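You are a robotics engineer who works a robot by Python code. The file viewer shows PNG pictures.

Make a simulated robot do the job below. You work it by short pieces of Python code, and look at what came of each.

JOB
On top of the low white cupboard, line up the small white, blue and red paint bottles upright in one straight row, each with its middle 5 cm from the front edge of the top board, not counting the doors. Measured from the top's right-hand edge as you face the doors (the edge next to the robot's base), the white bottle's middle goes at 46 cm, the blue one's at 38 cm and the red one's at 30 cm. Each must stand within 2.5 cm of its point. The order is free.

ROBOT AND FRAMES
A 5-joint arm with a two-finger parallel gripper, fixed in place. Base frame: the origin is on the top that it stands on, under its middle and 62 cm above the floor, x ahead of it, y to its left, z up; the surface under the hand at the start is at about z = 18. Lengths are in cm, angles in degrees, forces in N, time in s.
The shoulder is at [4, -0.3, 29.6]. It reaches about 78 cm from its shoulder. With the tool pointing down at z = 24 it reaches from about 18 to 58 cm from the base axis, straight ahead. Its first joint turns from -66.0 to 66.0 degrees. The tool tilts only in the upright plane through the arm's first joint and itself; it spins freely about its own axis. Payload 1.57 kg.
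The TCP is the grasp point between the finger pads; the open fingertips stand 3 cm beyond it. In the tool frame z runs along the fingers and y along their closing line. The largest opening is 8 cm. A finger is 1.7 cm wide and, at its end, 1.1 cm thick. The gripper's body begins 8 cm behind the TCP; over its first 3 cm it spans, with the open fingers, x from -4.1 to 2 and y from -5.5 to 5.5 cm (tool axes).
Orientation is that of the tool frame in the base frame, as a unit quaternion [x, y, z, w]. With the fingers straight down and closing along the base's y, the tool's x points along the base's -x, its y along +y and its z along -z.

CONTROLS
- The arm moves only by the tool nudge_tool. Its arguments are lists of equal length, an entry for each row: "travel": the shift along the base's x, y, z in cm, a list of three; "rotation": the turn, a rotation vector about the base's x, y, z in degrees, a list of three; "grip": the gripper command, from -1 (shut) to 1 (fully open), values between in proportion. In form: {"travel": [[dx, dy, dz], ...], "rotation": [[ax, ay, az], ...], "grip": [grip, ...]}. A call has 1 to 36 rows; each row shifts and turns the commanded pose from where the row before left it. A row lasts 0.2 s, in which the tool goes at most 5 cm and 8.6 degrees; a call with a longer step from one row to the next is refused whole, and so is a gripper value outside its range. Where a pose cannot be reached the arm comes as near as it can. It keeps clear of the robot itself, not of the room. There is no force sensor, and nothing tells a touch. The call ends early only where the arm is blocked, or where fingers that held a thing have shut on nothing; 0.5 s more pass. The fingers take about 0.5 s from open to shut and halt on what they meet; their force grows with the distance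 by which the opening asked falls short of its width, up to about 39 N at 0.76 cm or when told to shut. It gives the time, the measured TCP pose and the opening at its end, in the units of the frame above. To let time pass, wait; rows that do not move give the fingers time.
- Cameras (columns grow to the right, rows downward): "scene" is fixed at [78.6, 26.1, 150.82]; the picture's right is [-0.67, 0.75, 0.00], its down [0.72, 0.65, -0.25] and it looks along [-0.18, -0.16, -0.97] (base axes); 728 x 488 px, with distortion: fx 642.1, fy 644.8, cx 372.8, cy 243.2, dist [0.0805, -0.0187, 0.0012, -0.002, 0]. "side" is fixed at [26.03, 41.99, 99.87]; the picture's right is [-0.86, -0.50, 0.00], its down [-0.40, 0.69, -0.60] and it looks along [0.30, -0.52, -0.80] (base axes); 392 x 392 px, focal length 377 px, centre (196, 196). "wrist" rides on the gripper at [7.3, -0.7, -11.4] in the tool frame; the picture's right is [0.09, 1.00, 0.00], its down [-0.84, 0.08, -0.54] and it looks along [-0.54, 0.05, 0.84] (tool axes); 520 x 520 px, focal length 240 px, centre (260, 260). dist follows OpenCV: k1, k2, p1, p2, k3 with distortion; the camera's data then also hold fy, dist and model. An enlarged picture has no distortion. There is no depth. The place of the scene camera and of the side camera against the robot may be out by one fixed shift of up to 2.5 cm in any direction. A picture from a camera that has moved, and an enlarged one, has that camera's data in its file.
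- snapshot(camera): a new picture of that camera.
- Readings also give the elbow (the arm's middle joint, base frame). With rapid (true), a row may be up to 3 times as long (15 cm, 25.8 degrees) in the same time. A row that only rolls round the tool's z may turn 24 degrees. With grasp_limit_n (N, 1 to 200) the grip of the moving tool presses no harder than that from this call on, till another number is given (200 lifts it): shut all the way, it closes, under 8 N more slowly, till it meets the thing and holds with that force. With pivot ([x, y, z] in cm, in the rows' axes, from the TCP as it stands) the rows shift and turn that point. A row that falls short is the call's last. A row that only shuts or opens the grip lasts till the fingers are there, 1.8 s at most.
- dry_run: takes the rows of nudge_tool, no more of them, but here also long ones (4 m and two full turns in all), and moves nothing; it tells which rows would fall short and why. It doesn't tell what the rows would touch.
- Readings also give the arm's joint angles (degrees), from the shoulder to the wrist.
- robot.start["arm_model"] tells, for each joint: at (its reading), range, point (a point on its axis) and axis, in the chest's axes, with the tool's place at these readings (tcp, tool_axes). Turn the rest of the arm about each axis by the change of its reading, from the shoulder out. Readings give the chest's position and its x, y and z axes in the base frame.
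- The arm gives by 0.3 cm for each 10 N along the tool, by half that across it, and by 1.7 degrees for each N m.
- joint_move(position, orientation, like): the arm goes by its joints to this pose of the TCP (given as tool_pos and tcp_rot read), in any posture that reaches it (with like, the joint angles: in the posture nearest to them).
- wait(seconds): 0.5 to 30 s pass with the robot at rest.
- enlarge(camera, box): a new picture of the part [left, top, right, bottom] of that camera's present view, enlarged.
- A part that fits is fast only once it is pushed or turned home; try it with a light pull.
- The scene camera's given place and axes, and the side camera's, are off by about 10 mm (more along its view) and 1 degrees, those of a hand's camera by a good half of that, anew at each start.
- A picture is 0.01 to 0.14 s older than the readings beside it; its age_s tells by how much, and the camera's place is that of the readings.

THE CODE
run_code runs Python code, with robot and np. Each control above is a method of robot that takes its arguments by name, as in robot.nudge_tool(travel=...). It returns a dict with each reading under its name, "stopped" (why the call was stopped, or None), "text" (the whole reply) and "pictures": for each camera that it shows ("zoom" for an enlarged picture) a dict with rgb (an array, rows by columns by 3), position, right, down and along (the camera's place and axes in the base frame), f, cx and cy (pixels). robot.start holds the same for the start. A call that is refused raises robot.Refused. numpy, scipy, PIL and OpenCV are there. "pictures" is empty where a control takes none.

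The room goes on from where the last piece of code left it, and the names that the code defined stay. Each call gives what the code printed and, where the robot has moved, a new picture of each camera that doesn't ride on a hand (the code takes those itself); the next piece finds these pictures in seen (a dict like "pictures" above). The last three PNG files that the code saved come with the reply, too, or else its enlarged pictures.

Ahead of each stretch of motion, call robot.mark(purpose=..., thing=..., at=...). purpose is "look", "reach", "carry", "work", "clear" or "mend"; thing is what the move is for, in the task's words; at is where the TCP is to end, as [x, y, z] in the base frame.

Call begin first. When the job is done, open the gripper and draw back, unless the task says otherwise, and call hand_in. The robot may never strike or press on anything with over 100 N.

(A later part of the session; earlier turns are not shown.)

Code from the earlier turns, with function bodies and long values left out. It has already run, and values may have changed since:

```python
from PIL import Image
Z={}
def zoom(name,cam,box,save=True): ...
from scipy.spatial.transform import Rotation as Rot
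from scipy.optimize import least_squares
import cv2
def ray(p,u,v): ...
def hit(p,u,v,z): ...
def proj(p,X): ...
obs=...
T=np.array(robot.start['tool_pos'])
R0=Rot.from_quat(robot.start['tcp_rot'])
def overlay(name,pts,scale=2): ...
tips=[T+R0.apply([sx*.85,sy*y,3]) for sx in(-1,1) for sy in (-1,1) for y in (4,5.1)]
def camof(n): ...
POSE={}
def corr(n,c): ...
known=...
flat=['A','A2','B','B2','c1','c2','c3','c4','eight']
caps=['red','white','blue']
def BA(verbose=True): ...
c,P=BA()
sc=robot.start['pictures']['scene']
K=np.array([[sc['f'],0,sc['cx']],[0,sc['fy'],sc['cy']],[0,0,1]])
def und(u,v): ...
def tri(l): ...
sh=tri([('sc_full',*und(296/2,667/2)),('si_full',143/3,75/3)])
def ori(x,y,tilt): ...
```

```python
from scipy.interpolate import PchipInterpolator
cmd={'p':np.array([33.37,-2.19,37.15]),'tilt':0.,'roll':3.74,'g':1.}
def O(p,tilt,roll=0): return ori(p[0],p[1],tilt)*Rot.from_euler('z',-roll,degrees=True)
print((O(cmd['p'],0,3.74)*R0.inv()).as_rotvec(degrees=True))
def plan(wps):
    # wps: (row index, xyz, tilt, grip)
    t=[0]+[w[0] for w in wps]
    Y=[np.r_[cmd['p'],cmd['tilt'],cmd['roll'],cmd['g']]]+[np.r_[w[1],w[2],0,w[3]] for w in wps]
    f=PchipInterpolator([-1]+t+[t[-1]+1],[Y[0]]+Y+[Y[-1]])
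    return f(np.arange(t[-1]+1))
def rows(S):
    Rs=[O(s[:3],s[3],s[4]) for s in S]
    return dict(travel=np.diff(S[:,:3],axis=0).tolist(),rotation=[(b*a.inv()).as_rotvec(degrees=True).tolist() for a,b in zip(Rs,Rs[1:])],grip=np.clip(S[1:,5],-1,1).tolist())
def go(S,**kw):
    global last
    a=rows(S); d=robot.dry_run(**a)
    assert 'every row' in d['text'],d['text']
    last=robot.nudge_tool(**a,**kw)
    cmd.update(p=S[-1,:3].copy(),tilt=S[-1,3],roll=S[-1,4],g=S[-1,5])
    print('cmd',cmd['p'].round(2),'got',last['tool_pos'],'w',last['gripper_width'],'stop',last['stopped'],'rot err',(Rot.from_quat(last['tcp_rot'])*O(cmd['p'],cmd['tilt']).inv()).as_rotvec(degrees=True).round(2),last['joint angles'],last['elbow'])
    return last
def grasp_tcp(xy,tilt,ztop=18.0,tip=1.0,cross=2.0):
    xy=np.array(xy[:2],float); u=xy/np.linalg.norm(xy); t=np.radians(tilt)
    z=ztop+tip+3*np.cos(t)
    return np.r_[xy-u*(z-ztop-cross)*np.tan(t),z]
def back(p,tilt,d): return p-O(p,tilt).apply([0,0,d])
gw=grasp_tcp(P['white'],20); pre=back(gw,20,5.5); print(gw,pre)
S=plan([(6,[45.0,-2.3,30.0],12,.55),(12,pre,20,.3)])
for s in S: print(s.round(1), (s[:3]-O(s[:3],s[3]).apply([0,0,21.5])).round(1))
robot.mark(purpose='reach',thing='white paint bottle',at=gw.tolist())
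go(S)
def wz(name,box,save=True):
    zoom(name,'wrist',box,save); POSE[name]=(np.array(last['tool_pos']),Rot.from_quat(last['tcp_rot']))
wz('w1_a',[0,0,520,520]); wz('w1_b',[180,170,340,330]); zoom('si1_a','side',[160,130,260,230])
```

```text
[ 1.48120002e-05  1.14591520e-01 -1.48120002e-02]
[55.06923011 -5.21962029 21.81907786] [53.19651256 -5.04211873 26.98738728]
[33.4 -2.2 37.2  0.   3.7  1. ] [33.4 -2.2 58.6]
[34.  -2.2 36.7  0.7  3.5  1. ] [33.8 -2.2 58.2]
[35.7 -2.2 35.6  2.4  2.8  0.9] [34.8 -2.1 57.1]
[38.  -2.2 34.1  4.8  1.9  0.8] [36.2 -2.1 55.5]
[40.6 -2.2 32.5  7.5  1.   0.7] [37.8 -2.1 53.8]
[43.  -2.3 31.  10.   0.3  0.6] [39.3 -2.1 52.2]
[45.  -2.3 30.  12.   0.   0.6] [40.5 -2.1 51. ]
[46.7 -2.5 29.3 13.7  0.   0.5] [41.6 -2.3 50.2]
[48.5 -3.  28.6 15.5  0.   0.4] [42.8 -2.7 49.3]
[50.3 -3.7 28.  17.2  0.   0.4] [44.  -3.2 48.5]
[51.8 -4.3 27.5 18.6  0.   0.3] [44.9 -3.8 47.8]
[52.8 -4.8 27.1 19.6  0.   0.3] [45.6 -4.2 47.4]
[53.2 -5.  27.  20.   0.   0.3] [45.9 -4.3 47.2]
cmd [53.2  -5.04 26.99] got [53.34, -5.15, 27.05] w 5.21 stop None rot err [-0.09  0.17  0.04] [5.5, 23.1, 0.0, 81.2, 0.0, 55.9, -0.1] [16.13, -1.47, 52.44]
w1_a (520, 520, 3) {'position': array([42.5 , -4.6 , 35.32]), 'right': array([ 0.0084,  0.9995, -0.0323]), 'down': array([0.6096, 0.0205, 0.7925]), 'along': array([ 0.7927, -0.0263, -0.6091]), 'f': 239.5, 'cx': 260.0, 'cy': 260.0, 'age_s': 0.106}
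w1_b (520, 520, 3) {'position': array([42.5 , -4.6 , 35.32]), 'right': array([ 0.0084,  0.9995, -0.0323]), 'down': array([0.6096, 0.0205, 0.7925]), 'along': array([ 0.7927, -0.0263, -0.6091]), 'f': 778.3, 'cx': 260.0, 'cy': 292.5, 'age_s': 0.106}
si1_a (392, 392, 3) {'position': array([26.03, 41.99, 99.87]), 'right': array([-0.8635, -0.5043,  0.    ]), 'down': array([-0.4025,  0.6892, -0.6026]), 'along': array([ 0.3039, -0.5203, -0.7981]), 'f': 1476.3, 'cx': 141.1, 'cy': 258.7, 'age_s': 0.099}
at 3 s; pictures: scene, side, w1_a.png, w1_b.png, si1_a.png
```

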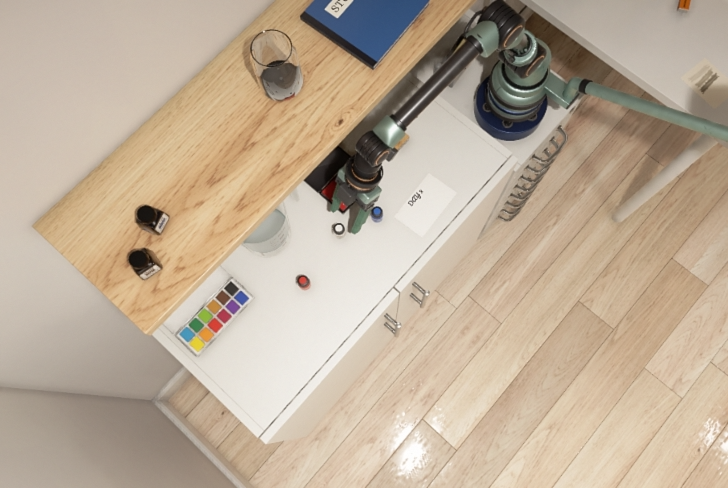

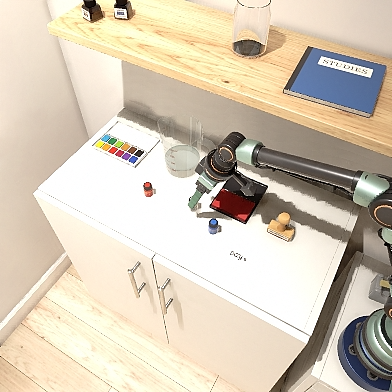

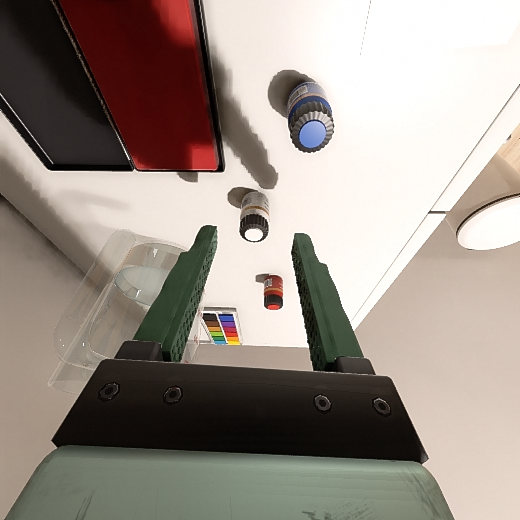

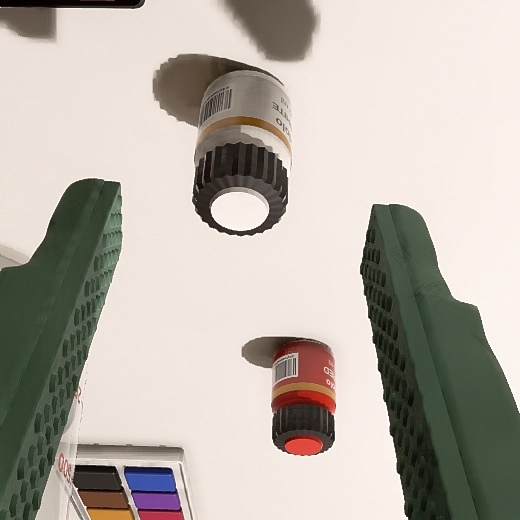

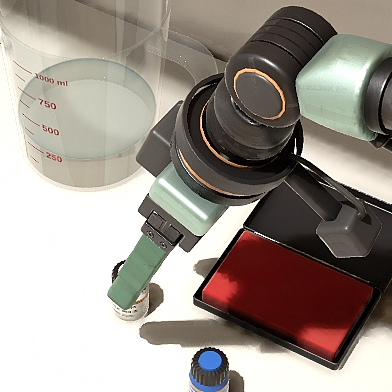

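```python
obs['white'].append(('w1_b',239.5,211)); obs['red'].append(('w1_b',303.5,445.5)); obs['blue'].append(('w1_a',312.5,134))
obs['M'].append(('w1_a',429.5,212)); obs['M2'].append(('w1_a',447,213)); obs['c2'].append(('w1_a',360,56))
for k in('white','red','blue','M','M2','c2'): print(k,proj(corr(obs[k][-1][0],c),P[k]).round(1),obs[k][-1])
c,P=BA()
def cyl(Pk,z,r): return [[Pk[0]+r*np.cos(a),Pk[1]+r*np.sin(a),z] for a in np.linspace(0,2*np.pi,16,endpoint=False)]
def ov(name,pts,scale=2):
    p=corr(name,c); im=cv2.resize(p['rgb'],None,fx=scale,fy=scale,interpolation=cv2.INTER_CUBIC)
    for X in pts:
        u=proj(p,X)*scale; cv2.circle(im,(int(round(u[0])),int(round(u[1]))),2,(255,0,255),-1)
    Image.fromarray(im).save(name+'_o.png')
zt=P['A'][2]
ov('w1_b',cyl(P['white'],zt,1.2)+cyl(P['red'],zt,1.2)); ov('si_b',sum([cyl(P[k],z,1.2) for k in caps for z in (zt,zt+2.3)],[]))
```

```text
white [245.3 204.1] ('w1_b', 239.5, 211)
red [306.7 444.2] ('w1_b', 303.5, 445.5)
blue [316.9 129.8] ('w1_a', 312.5, 134)
M [433.8 210.9] ('w1_a', 429.5, 212)
M2 [452.4 211.2] ('w1_a', 447, 213)
c2 [367.1  49.9] ('w1_a', 360, 56)
cost 13.137735767225683 121 62 max 1.8149203133752367
[[-0.38 -0.77 -0.47 -0.64  0.01  0.19]
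 [-0.71  1.2   0.79  0.8  -0.4   0.29]
 [ 0.73  0.25 -0.11  0.25 -0.42  0.12]] [17.7  21.77] [0.16 0.13]
A [17.25 10.46 17.69] [0.11 0.12 0.16]
A2 [19.01 10.47 17.69] [0.1  0.11 0.16]
B [97.31 10.72 17.7 ] [0.33 0.18 0.16]
B2 [95.53 10.69 17.69] [0.32 0.17 0.16]
M [57.19 10.84 17.48] [0.13 0.1  0.18]
M2 [57.18 12.5  17.49] [0.13 0.1  0.18]
red [69.15 -3.44 21.77] [0.19 0.06 0.13]
white [56.12 -5.46 21.77] [0.13 0.04 0.13]
blue [48.09 -1.99 21.77] [0.1  0.05 0.13]
c1 [33.02 -0.2  17.7 ] [0.09 0.1  0.16]
c2 [45.67  0.72 17.7 ] [0.09 0.07 0.16]
c3 [32.48  7.31 17.7 ] [0.12 0.12 0.16]
c4 [45.08  8.19 17.7 ] [0.12 0.11 0.16]
eight [37.44  1.34 17.7 ] [0.09 0.09 0.16]
at 3 s; pictures: w1_b_o.png, si_b_o.png
```

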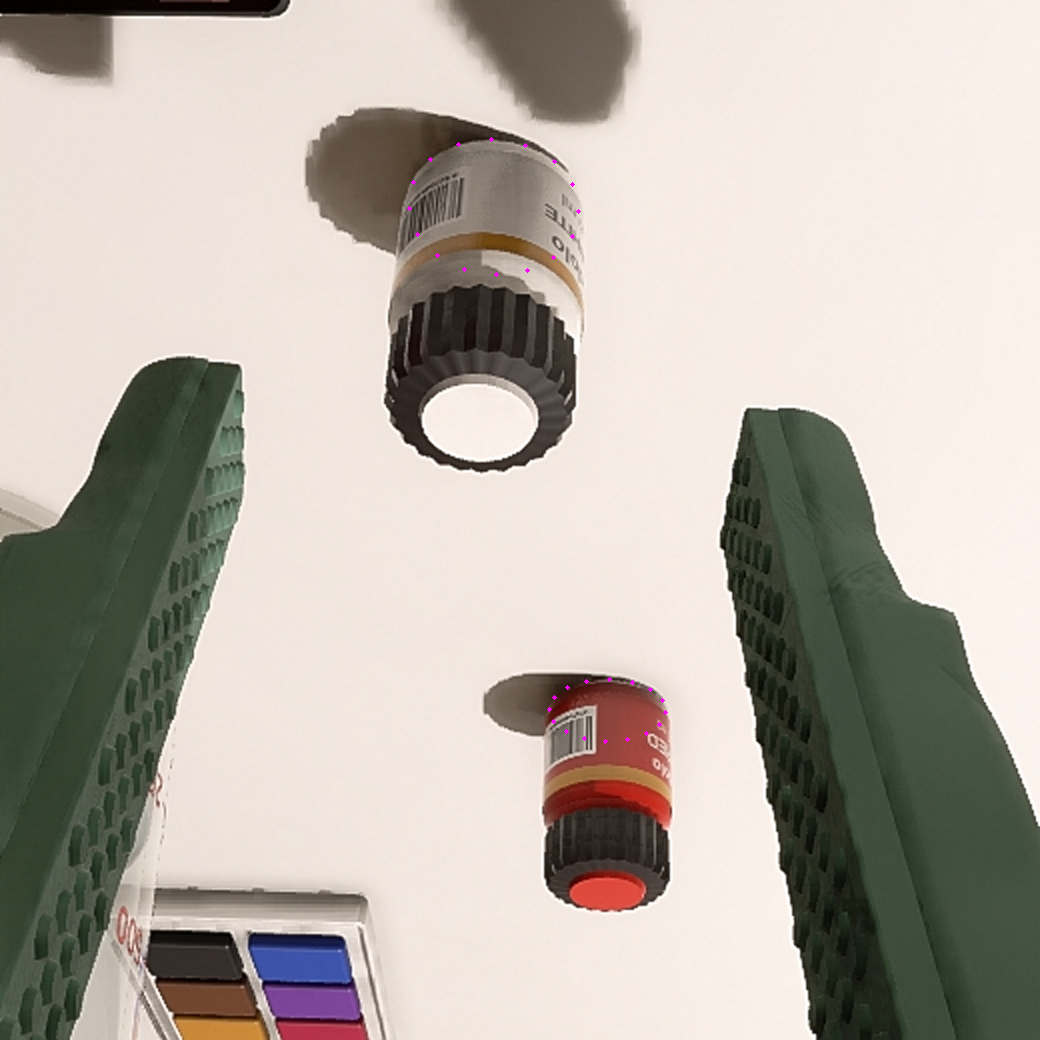

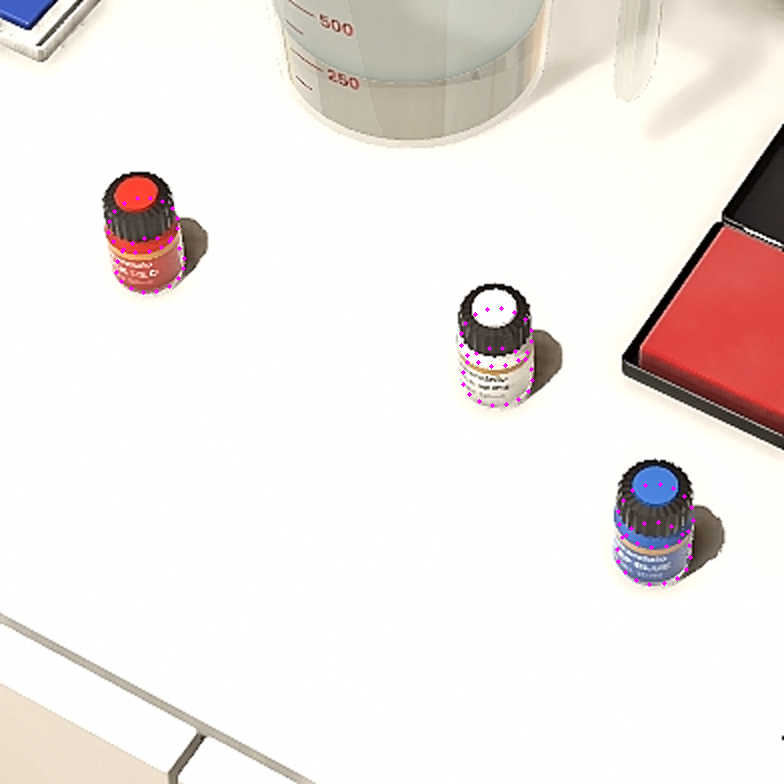

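```python
off=np.array([.1,-.08,0])
gw=grasp_tcp(P['white']-off,20,17.75,.95,1.8); print(gw)
robot.mark(purpose='reach',thing='white paint bottle',at=gw.tolist())
go(plan([(5,gw,20,.3)]))
def grip(g,**kw):
    global last
    last=robot.nudge_tool(travel=[[0,0,0]],rotation=[[0,0,0]],grip=[g],**kw); cmd['g']=g
    print('grip',last['gripper_width'],last['tool_pos'],last['stopped'])
grip(-1,grasp_limit_n=15)
wz('w2_b',[180,170,340,330]); zoom('si2_a','side',[160,150,240,230])
```

```text
[55.30861578 -5.31516813 21.51907786]
cmd [55.31 -5.32 21.52] got [55.37, -5.42, 21.52] w 5.21 stop None rot err [-0.09  0.17  0.12] [5.5, 30.9, 0.0, 80.3, 0.0, 49.0, -0.1] [19.13, -1.74, 50.65]
grip 2.45 [55.37, -5.43, 21.51] None
w2_b (520, 520, 3) {'position': array([44.68, -4.97, 29.86]), 'right': array([ 0.0076,  0.9995, -0.0328]), 'down': array([0.609 , 0.0214, 0.7928]), 'along': array([ 0.7931, -0.0261, -0.6086]), 'f': 778.3, 'cx': 260.0, 'cy': 292.5, 'age_s': 0.107}
si2_a (392, 392, 3) {'position': array([26.03, 41.99, 99.87]), 'right': array([-0.8635, -0.5043,  0.    ]), 'down': array([-0.4025,  0.6892, -0.6026]), 'along': array([ 0.3039, -0.5203, -0.7981]), 'f': 1845.4, 'cx': 176.4, 'cy': 225.4, 'age_s': 0.1}
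at 6 s; pictures: scene, side, w2_b.png, si2_a.png
```

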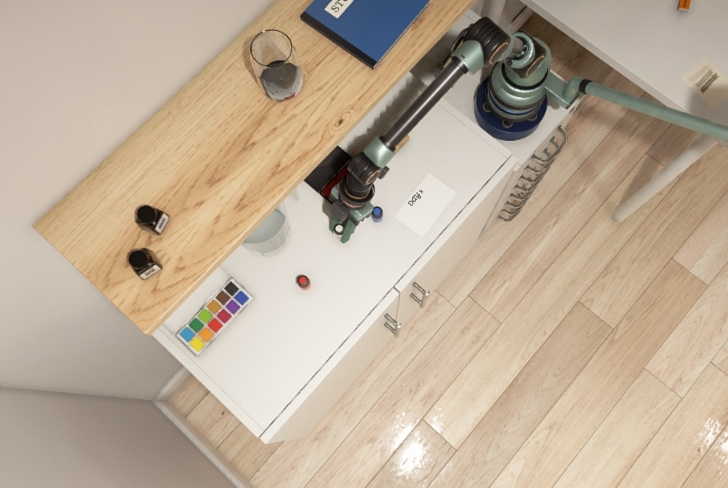

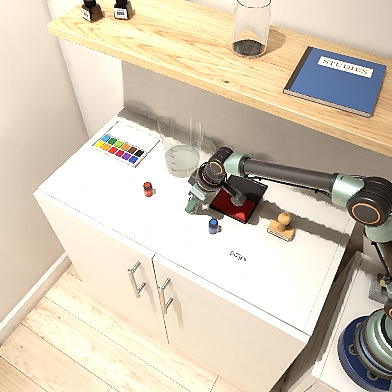

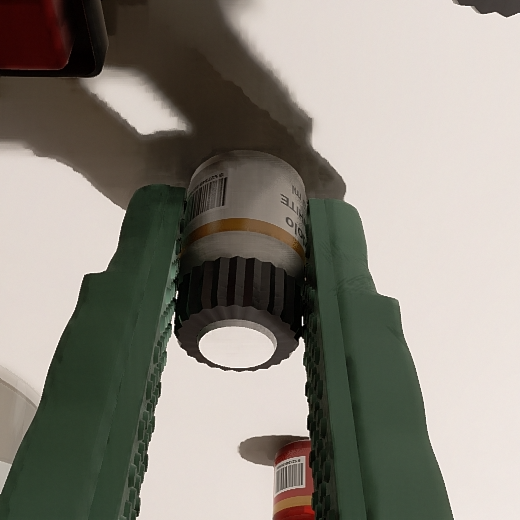

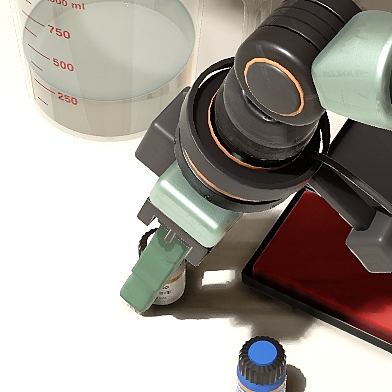

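```python
print('held at',hit(corr('w2_b',c),238,346,P['white'][2]))
TG={'white':np.array([63.5,5.6]),'blue':np.array([55.5,5.58]),'red':np.array([47.5,5.55])}
def carry(name,tilt,h=3.5,n=16):
    a=cmd['p'].copy(); b=grasp_tcp(TG[name]-off[:2],tilt,17.75,.95,1.8); b[2]=a[2]
    up=np.array([0,0,1.])
    S=plan([(3,a+(b-a)*.03+up*h*.7,tilt,-1),(n//2-1,a+(b-a)*.5+up*h,tilt,-1),(n-5,a+(b-a)*.98+up*h*.7,tilt,-1),(n-2,b+up*.5,tilt,-1),(n,b,tilt,-1)])
    robot.mark(purpose='carry',thing=name+' paint bottle',at=b.tolist())
    go(S)
carry('white',20)
wz('w3_b',[180,170,340,330]); wz('w3_a',[0,0,520,520]); zoom('si3_a','side',[110,170,190,250])
```

```text
held at [56.17229027 -5.49376988 21.7657358 ]
cmd [62.69  5.62 21.52] got [62.81, 5.59, 21.64] w 2.45 stop None rot err [-0.06 -0.06 -0.13] [-5.1, 50.4, 0.0, 48.8, 0.0, 60.9, 0.1] [25.52, 2.17, 44.32]
w3_b (520, 520, 3) {'position': array([52.01,  4.01, 29.82]), 'right': array([-0.1737,  0.9843, -0.0305]), 'down': array([0.5918, 0.1291, 0.7956]), 'along': array([ 0.7872,  0.1201, -0.605 ]), 'f': 778.3, 'cx': 260.0, 'cy': 292.5, 'age_s': 0.084}
w3_a (520, 520, 3) {'position': array([52.01,  4.01, 29.82]), 'right': array([-0.1737,  0.9843, -0.0305]), 'down': array([0.5918, 0.1291, 0.7956]), 'along': array([ 0.7872,  0.1201, -0.605 ]), 'f': 239.5, 'cx': 260.0, 'cy': 260.0, 'age_s': 0.084}
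si3_a (392, 392, 3) {'position': array([26.03, 41.99, 99.87]), 'right': array([-0.8635, -0.5043,  0.    ]), 'down': array([-0.4025,  0.6892, -0.6026]), 'along': array([ 0.3039, -0.5203, -0.7981]), 'f': 1845.4, 'cx': 421.4, 'cy': 127.4, 'age_s': 0.111}
at 10 s; pictures: scene, side, w3_b.png, w3_a.png, si3_a.png
```

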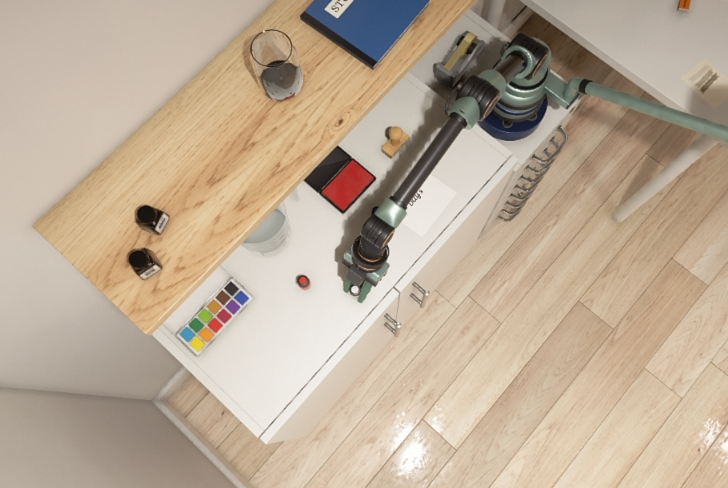

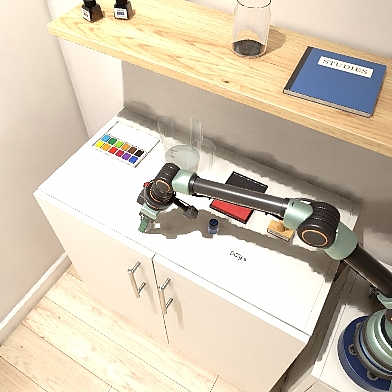

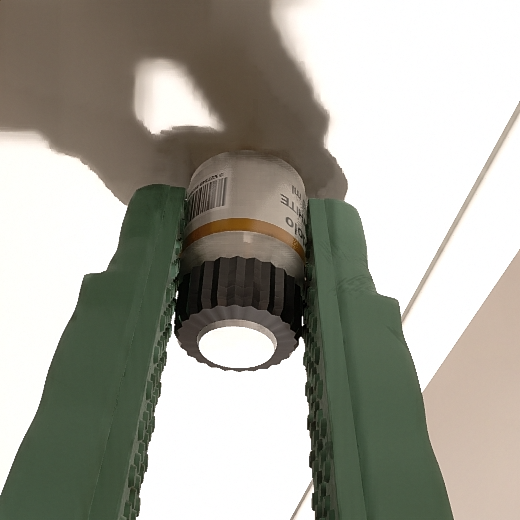

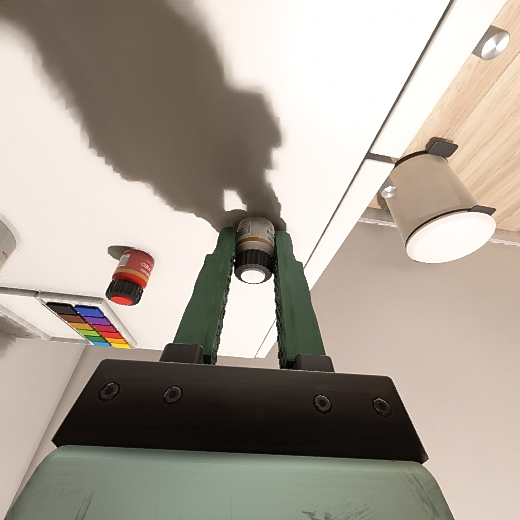

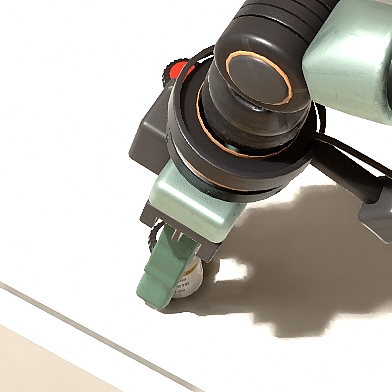

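```python
q=corr('w3_b',c); print('white',hit(q,238,346,P['white'][2]),'edge',hit(q,519,101,17.7),hit(q,401,305,17.7),'red',hit(corr('w3_a',c),122,300,21.77))
def release(name,tilt):
    b=back(cmd['p'],tilt,5.5)
    robot.mark(purpose='clear',thing=name+' paint bottle',at=b.tolist())
    grip(.3)
    go(plan([(4,b,tilt,.3)]))
release('white',20)
wz('w4_b',[180,140,340,300])
gb=grasp_tcp(P['blue']-off,20,17.75,.95,1.8); pre=back(gb,20,5.0)
robot.mark(purpose='reach',thing='blue paint bottle',at=gb.tolist())
mid=(cmd['p']+pre)/2+[0,0,1.0]
S=plan([(4,mid,20,.3),(9,pre,20,.3),(14,gb,20,.3)])
go(S)
wz('w5_b',[180,170,340,330]); print(proj(corr('w5_b',c),P['blue']))
```

```text
white [63.45855     5.60797962 21.7657358 ] edge [60.0397079  10.30369622 17.7       ] [66.84331904 10.18367001 17.7       ] red [68.78883102 -3.42760248 21.77      ]
grip 5.24 [62.81, 5.59, 21.63] None
cmd [60.81  5.45 26.69] got [60.83, 5.43, 26.7] w 5.24 stop None rot err [-0.06 -0.06 -0.13] [-5.1, 43.2, 0.0, 51.0, 0.0, 65.8, 0.1] [23.22, 1.92, 47.0]
w4_b (520, 520, 3) {'position': array([50.14,  3.83, 35.  ]), 'right': array([-0.1721,  0.9846, -0.0308]), 'down': array([0.5915, 0.1283, 0.796 ]), 'along': array([ 0.7877,  0.1187, -0.6045]), 'f': 778.3, 'cx': 260.0, 'cy': 390.0, 'age_s': 0.092}
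cmd [47.27 -1.88 21.52] got [47.25, -1.89, 21.47] w 5.24 stop None rot err [ 0.02 -0.17  0.18] [2.3, 13.4, 0.0, 105.3, 0.0, 41.2, -0.1] [12.31, -0.59, 54.27]
w5_b (520, 520, 3) {'position': array([36.48, -2.01, 29.74]), 'right': array([-0.0466,  0.9985, -0.0312]), 'down': array([0.602 , 0.053 , 0.7968]), 'along': array([ 0.7972,  0.0183, -0.6035]), 'f': 778.3, 'cx': 260.0, 'cy': 292.5, 'age_s': 0.094}
[232.85441856 349.39874014]
at 15 s; pictures: scene, side, w4_b.png, w5_b.png
```

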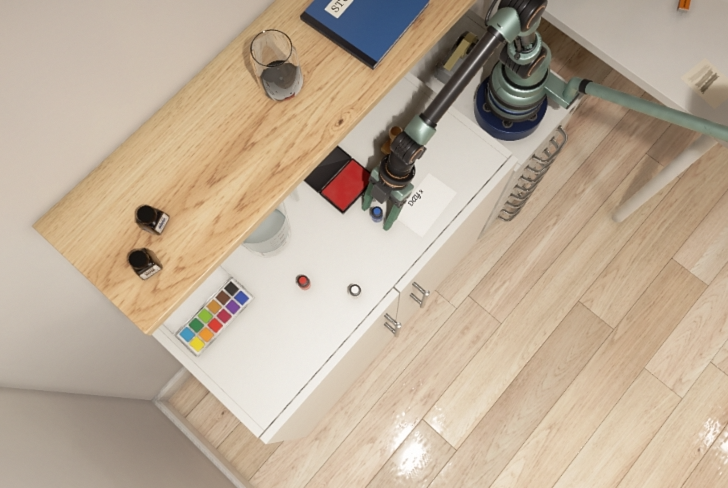

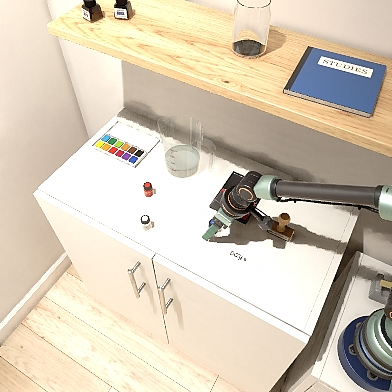

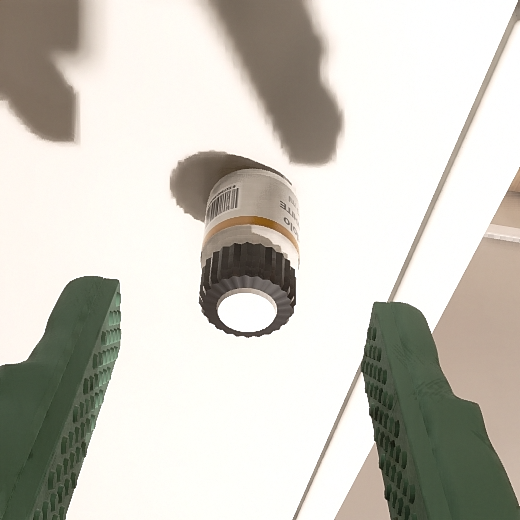

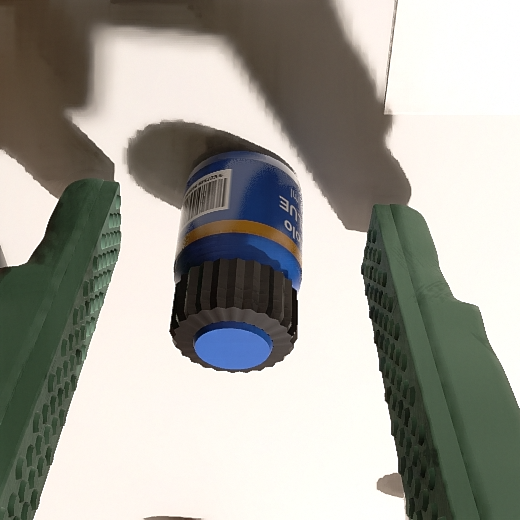

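```python
grip(-1,grasp_limit_n=15)
assert 2.2<last['gripper_width']<2.8
carry('blue',20)
wz('w6_b',[180,170,340,330]); zoom('si6_a','side',[125,185,205,265])
```

```text
grip 2.48 [47.24, -1.89, 21.46] None
cmd [54.69  5.59 21.52] got [54.68, 5.77, 21.53] w 2.48 stop None rot err [ 0.16 -0.18 -0.1 ] [-5.9, 29.4, 0.0, 82.7, 0.0, 47.9, 0.2] [18.5, 2.04, 50.71]
w6_b (520, 520, 3) {'position': array([44.  ,  3.93, 29.76]), 'right': array([-0.1859,  0.9821, -0.031 ]), 'down': array([0.5895, 0.1368, 0.7962]), 'along': array([ 0.7861,  0.1298, -0.6043]), 'f': 778.3, 'cx': 260.0, 'cy': 292.5, 'age_s': 0.103}
si6_a (392, 392, 3) {'position': array([26.03, 41.99, 99.87]), 'right': array([-0.8635, -0.5043,  0.    ]), 'down': array([-0.4025,  0.6892, -0.6026]), 'along': array([ 0.3039, -0.5203, -0.7981]), 'f': 1845.4, 'cx': 347.9, 'cy': 53.9, 'age_s': 0.096}
at 20 s; pictures: scene, side, w6_b.png, si6_a.png
```

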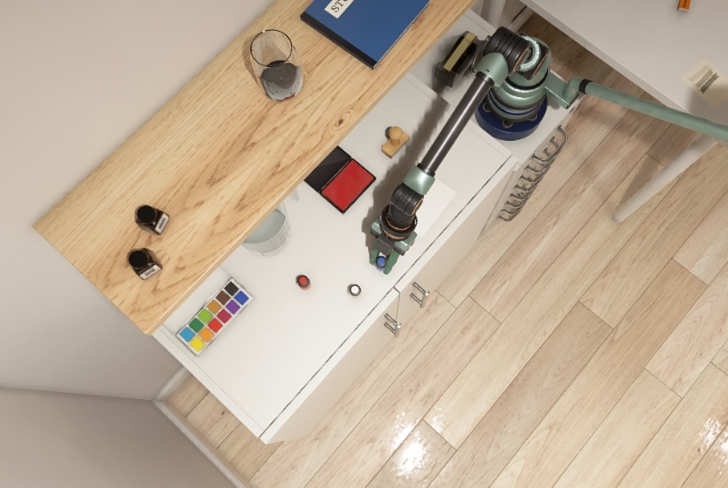

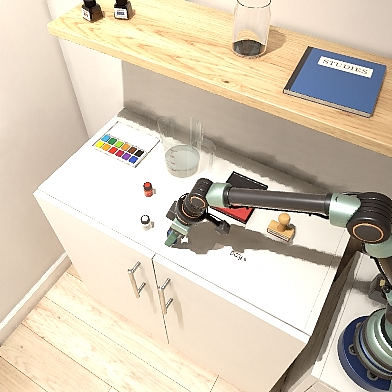

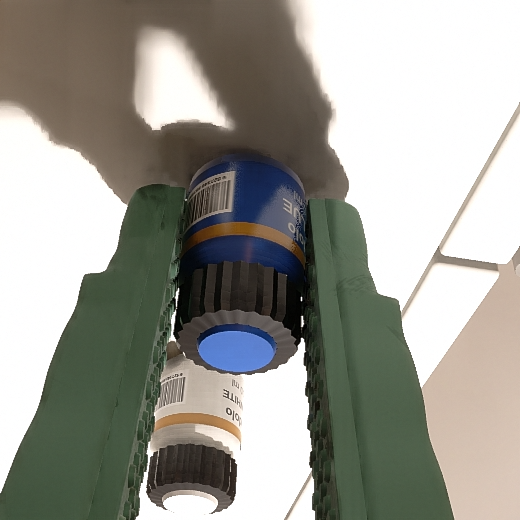

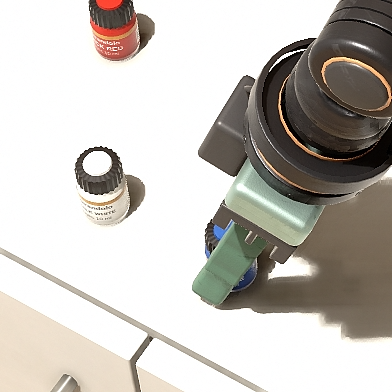

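```python
release('blue',20)
red=np.array([69.0,-3.44,0])
gr=grasp_tcp(red-[.05,-.03,0],30,17.75,1.0,1.8); pre=back(gr,30,5.5); print(gr,pre)
robot.mark(purpose='reach',thing='red paint bottle',at=gr.tolist())
mid=(cmd['p']+pre)/2+[-.5,-1,1.0]
go(plan([(4,mid,25,.3),(9,pre,30,.3),(14,gr,30,.3)]))
wz('w7_b',[180,170,340,330]); print(proj(corr('w7_b',c),[69.0,-3.44,21.77])); zoom('si7_a','side',[115,140,195,220])
```

```text
grip 5.17 [54.68, 5.77, 21.52] None
cmd [52.82  5.4  26.69] got [52.77, 5.39, 26.54] w 5.17 stop None rot err [ 0.16 -0.18 -0.1 ] [-5.9, 22.2, 0.0, 83.1, 0.0, 54.7, 0.3] [15.95, 1.52, 52.56]
[67.91314746 -3.35872129 21.34807621] [65.16650443 -3.22288296 26.11121593]
cmd [67.91 -3.36 21.35] got [67.84, -3.37, 21.24] w 5.17 stop None rot err [-0.01  0.2   0.22] [2.8, 57.3, 0.0, 40.2, 0.0, 52.7, -0.1] [27.01, -1.28, 41.5]
w7_b (520, 520, 3) {'position': array([55.76, -3.46, 27.63]), 'right': array([-0.031 ,  0.9985, -0.046 ]), 'down': array([0.4597, 0.0551, 0.8863]), 'along': array([ 0.8875,  0.0064, -0.4607]), 'f': 778.3, 'cx': 260.0, 'cy': 292.5, 'age_s': 0.096}
[241.29314093 361.19327428]
si7_a (392, 392, 3) {'position': array([26.03, 41.99, 99.87]), 'right': array([-0.8635, -0.5043,  0.    ]), 'down': array([-0.4025,  0.6892, -0.6026]), 'along': array([ 0.3039, -0.5203, -0.7981]), 'f': 1845.4, 'cx': 396.9, 'cy': 274.4, 'age_s': 0.089}
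at 26 s; pictures: scene, side, w7_b.png, si7_a.png
```

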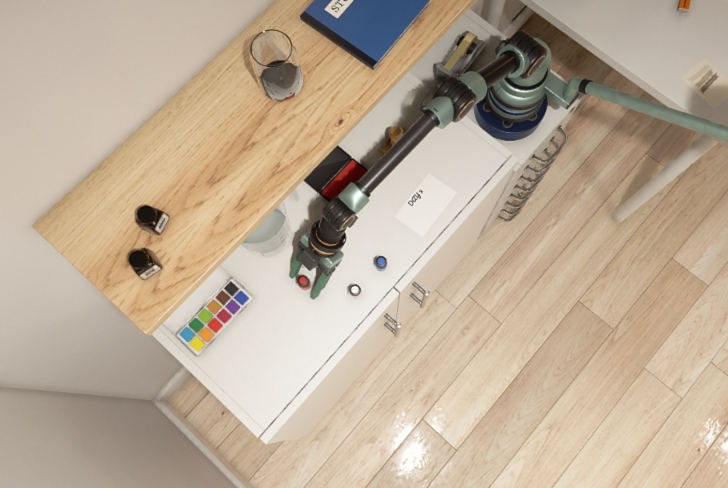

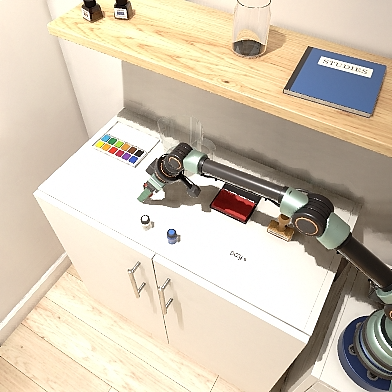

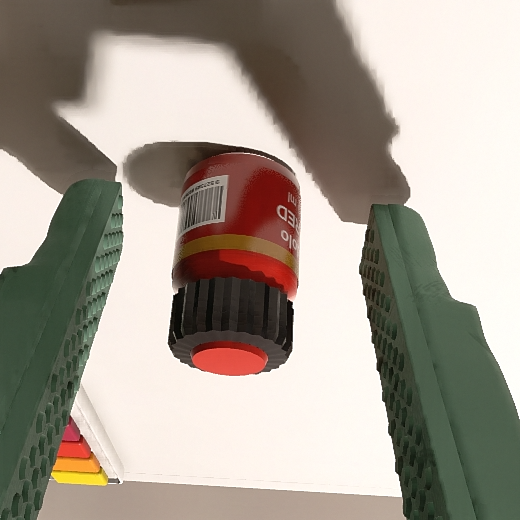

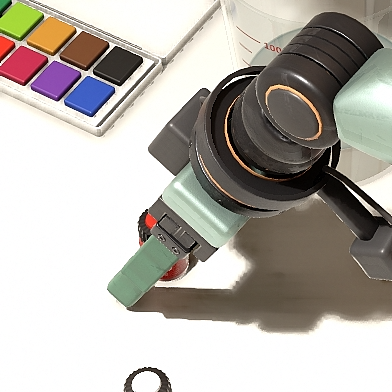

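```python
grip(-1,grasp_limit_n=15)
assert 2.2<last['gripper_width']<2.8
a=cmd['p'].copy(); b=grasp_tcp([47.5,5.65],30,17.75,1.0,1.8); b[2]=a[2]-.05
robot.mark(purpose='carry',thing='red paint bottle',at=b.tolist())
S=plan([(3,a+[-1,.05,2.8],30,-1),(8,[55.5,-1.5,a[2]+5],30,-1),(14,b+[.2,-.3,3],30,-1),(17,b+[0,0,.5],30,-1),(19,b,30,-1)])
go(S)
wz('w8_b',[180,170,340,330]); zoom('si8_a','side',[150,200,230,280])
```

```text
grip 2.46 [67.99, -3.39, 21.38] None
cmd [46.47  5.53 21.3 ] got [46.55, 5.52, 21.4] w 2.46 stop None rot err [ 0.11  0.04 -0.1 ] [-6.8, 7.2, 0.0, 116.6, 0.0, 26.2, 0.2] [9.65, 1.34, 54.81]
w8_b (520, 520, 3) {'position': array([34.63,  3.53, 27.67]), 'right': array([-0.1943,  0.98  , -0.0439]), 'down': array([0.4412, 0.1273, 0.8883]), 'along': array([ 0.8762,  0.1533, -0.4571]), 'f': 778.3, 'cx': 260.0, 'cy': 292.5, 'age_s': 0.085}
si8_a (392, 392, 3) {'position': array([26.03, 41.99, 99.87]), 'right': array([-0.8635, -0.5043,  0.    ]), 'down': array([-0.4025,  0.6892, -0.6026]), 'along': array([ 0.3039, -0.5203, -0.7981]), 'f': 1845.4, 'cx': 225.4, 'cy': -19.6, 'age_s': 0.111}
at 32 s; pictures: scene, side, w8_b.png, si8_a.png
```

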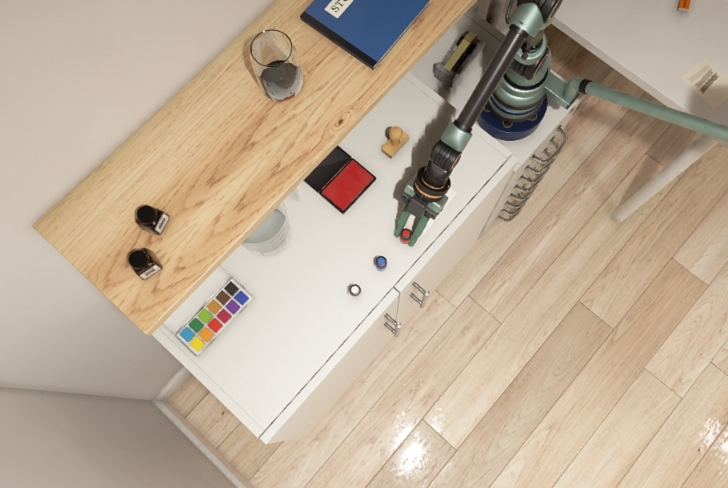

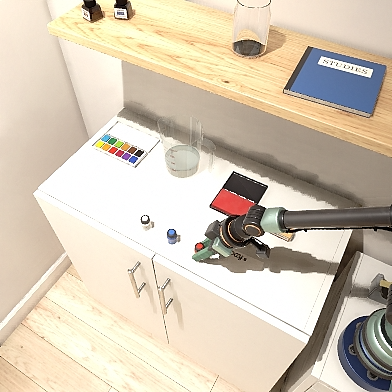

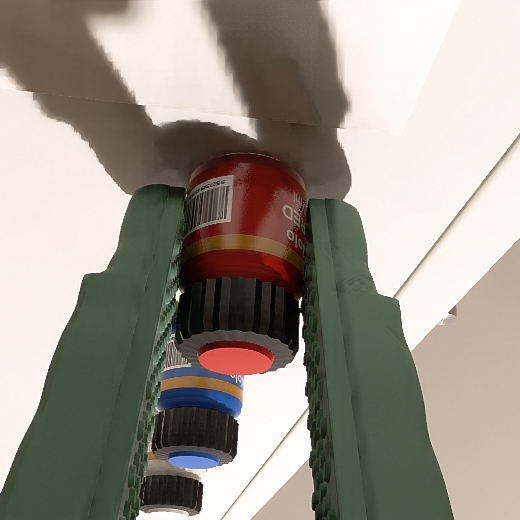

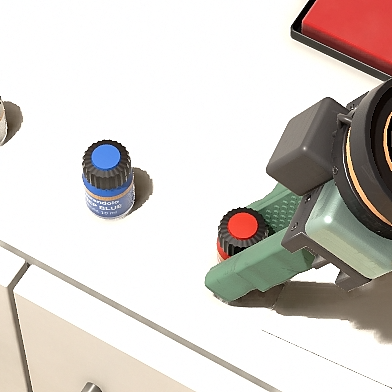

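```python
b1=back(cmd['p'],30,5.5); b2=np.array([39.5,4.7,34.0])
robot.mark(purpose='clear',thing='red paint bottle',at=b2.tolist())
grip(.3)
go(plan([(4,b1,30,.3),(9,b2,20,1.)]))
zoom('sc9_a','scene',[310,205,460,305]); zoom('si9_a','side',[125,185,225,285])
for n in('sc9_a','si9_a'):
    for k in TG: print(n,k,proj(corr(n,c),np.r_[TG[k],21.77]).round(1))
```

```text
grip 5.13 [46.5, 5.54, 21.18] None
cmd [39.5  4.7 34. ] got [39.62, 4.65, 34.13] w 7.99 stop None rot err [ 0.1   0.16 -0.13] [-6.8, -9.4, 0.0, 106.1, 0.0, 63.4, 0.0] [2.12, 0.12, 55.38]
sc9_a (485, 728, 3) {'position': array([ 78.6 ,  26.1 , 150.82]), 'right': array([-0.6662,  0.7458,  0.    ]), 'down': array([ 0.7227,  0.6456, -0.2466]), 'along': array([-0.1839, -0.1643, -0.9691]), 'f': 3119.9, 'cx': 304.4, 'cy': 185.7, 'age_s': 0.097}
si9_a (392, 392, 3) {'position': array([26.03, 41.99, 99.87]), 'right': array([-0.8635, -0.5043,  0.    ]), 'down': array([-0.4025,  0.6892, -0.6026]), 'along': array([ 0.3039, -0.5203, -0.7981]), 'f': 1476.3, 'cx': 278.3, 'cy': 43.1, 'age_s': 0.099}
sc9_a white [214.1 408. ]
sc9_a blue [341.2 269. ]
sc9_a red [465.3 132.9]
si9_a white [ 79.3 129.3]
si9_a blue [184.7 183.1]
si9_a red [296.1 239.8]
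at 34 s; pictures: scene, side, sc9_a.png, si9_a.png
```

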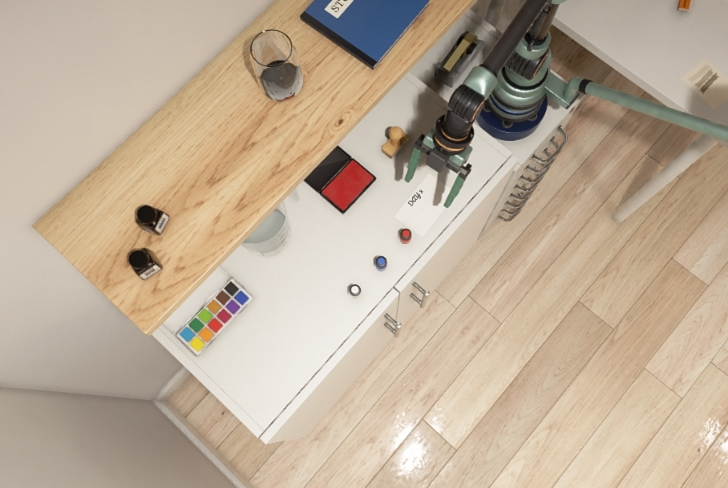

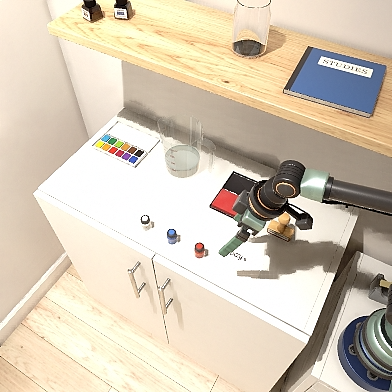

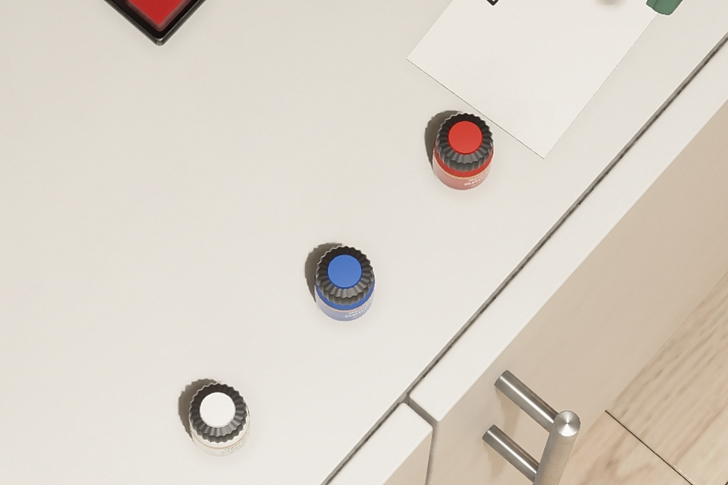

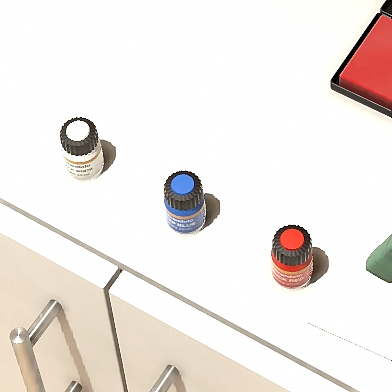

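```python
e=(P['B']-P['A'])[:2]; e/=np.linalg.norm(e); nn=np.array([e[1],-e[0]])
for k,s,t in(('white',(217,409),(78,130)),('blue',(344.5,271),(182.5,184)),('red',(465,137),(292,239))):
    X=tri([('sc9_a',*s),('si9_a',*t)]); d=(X-P['A'])[:2]; print(k,X.round(2),'from right',round(d@e,2),'from front',round(d@nn,2))
print('card',hit(corr('sc9_a',c),407,60,17.7),P['c2'],hit(corr('sc9_a',c),544,158,17.7),P['c4'])
```

```text
white [63.47  5.74 21.91] from right 46.2 from front 4.86
blue [55.51  5.78 21.95] from right 38.24 from front 4.8
red [47.69  5.7  21.92] from right 30.42 from front 4.86
card [45.72736738  0.77861558 17.7       ] [45.67316523  0.72382445 17.6964555 ] [45.08340356  8.26041327 17.7       ] [45.0792605   8.18773813 17.69647683]
at 34 s; pictures: none, as the robot has not moved
```

Request:
hand_in()

```text
Handed in.
```

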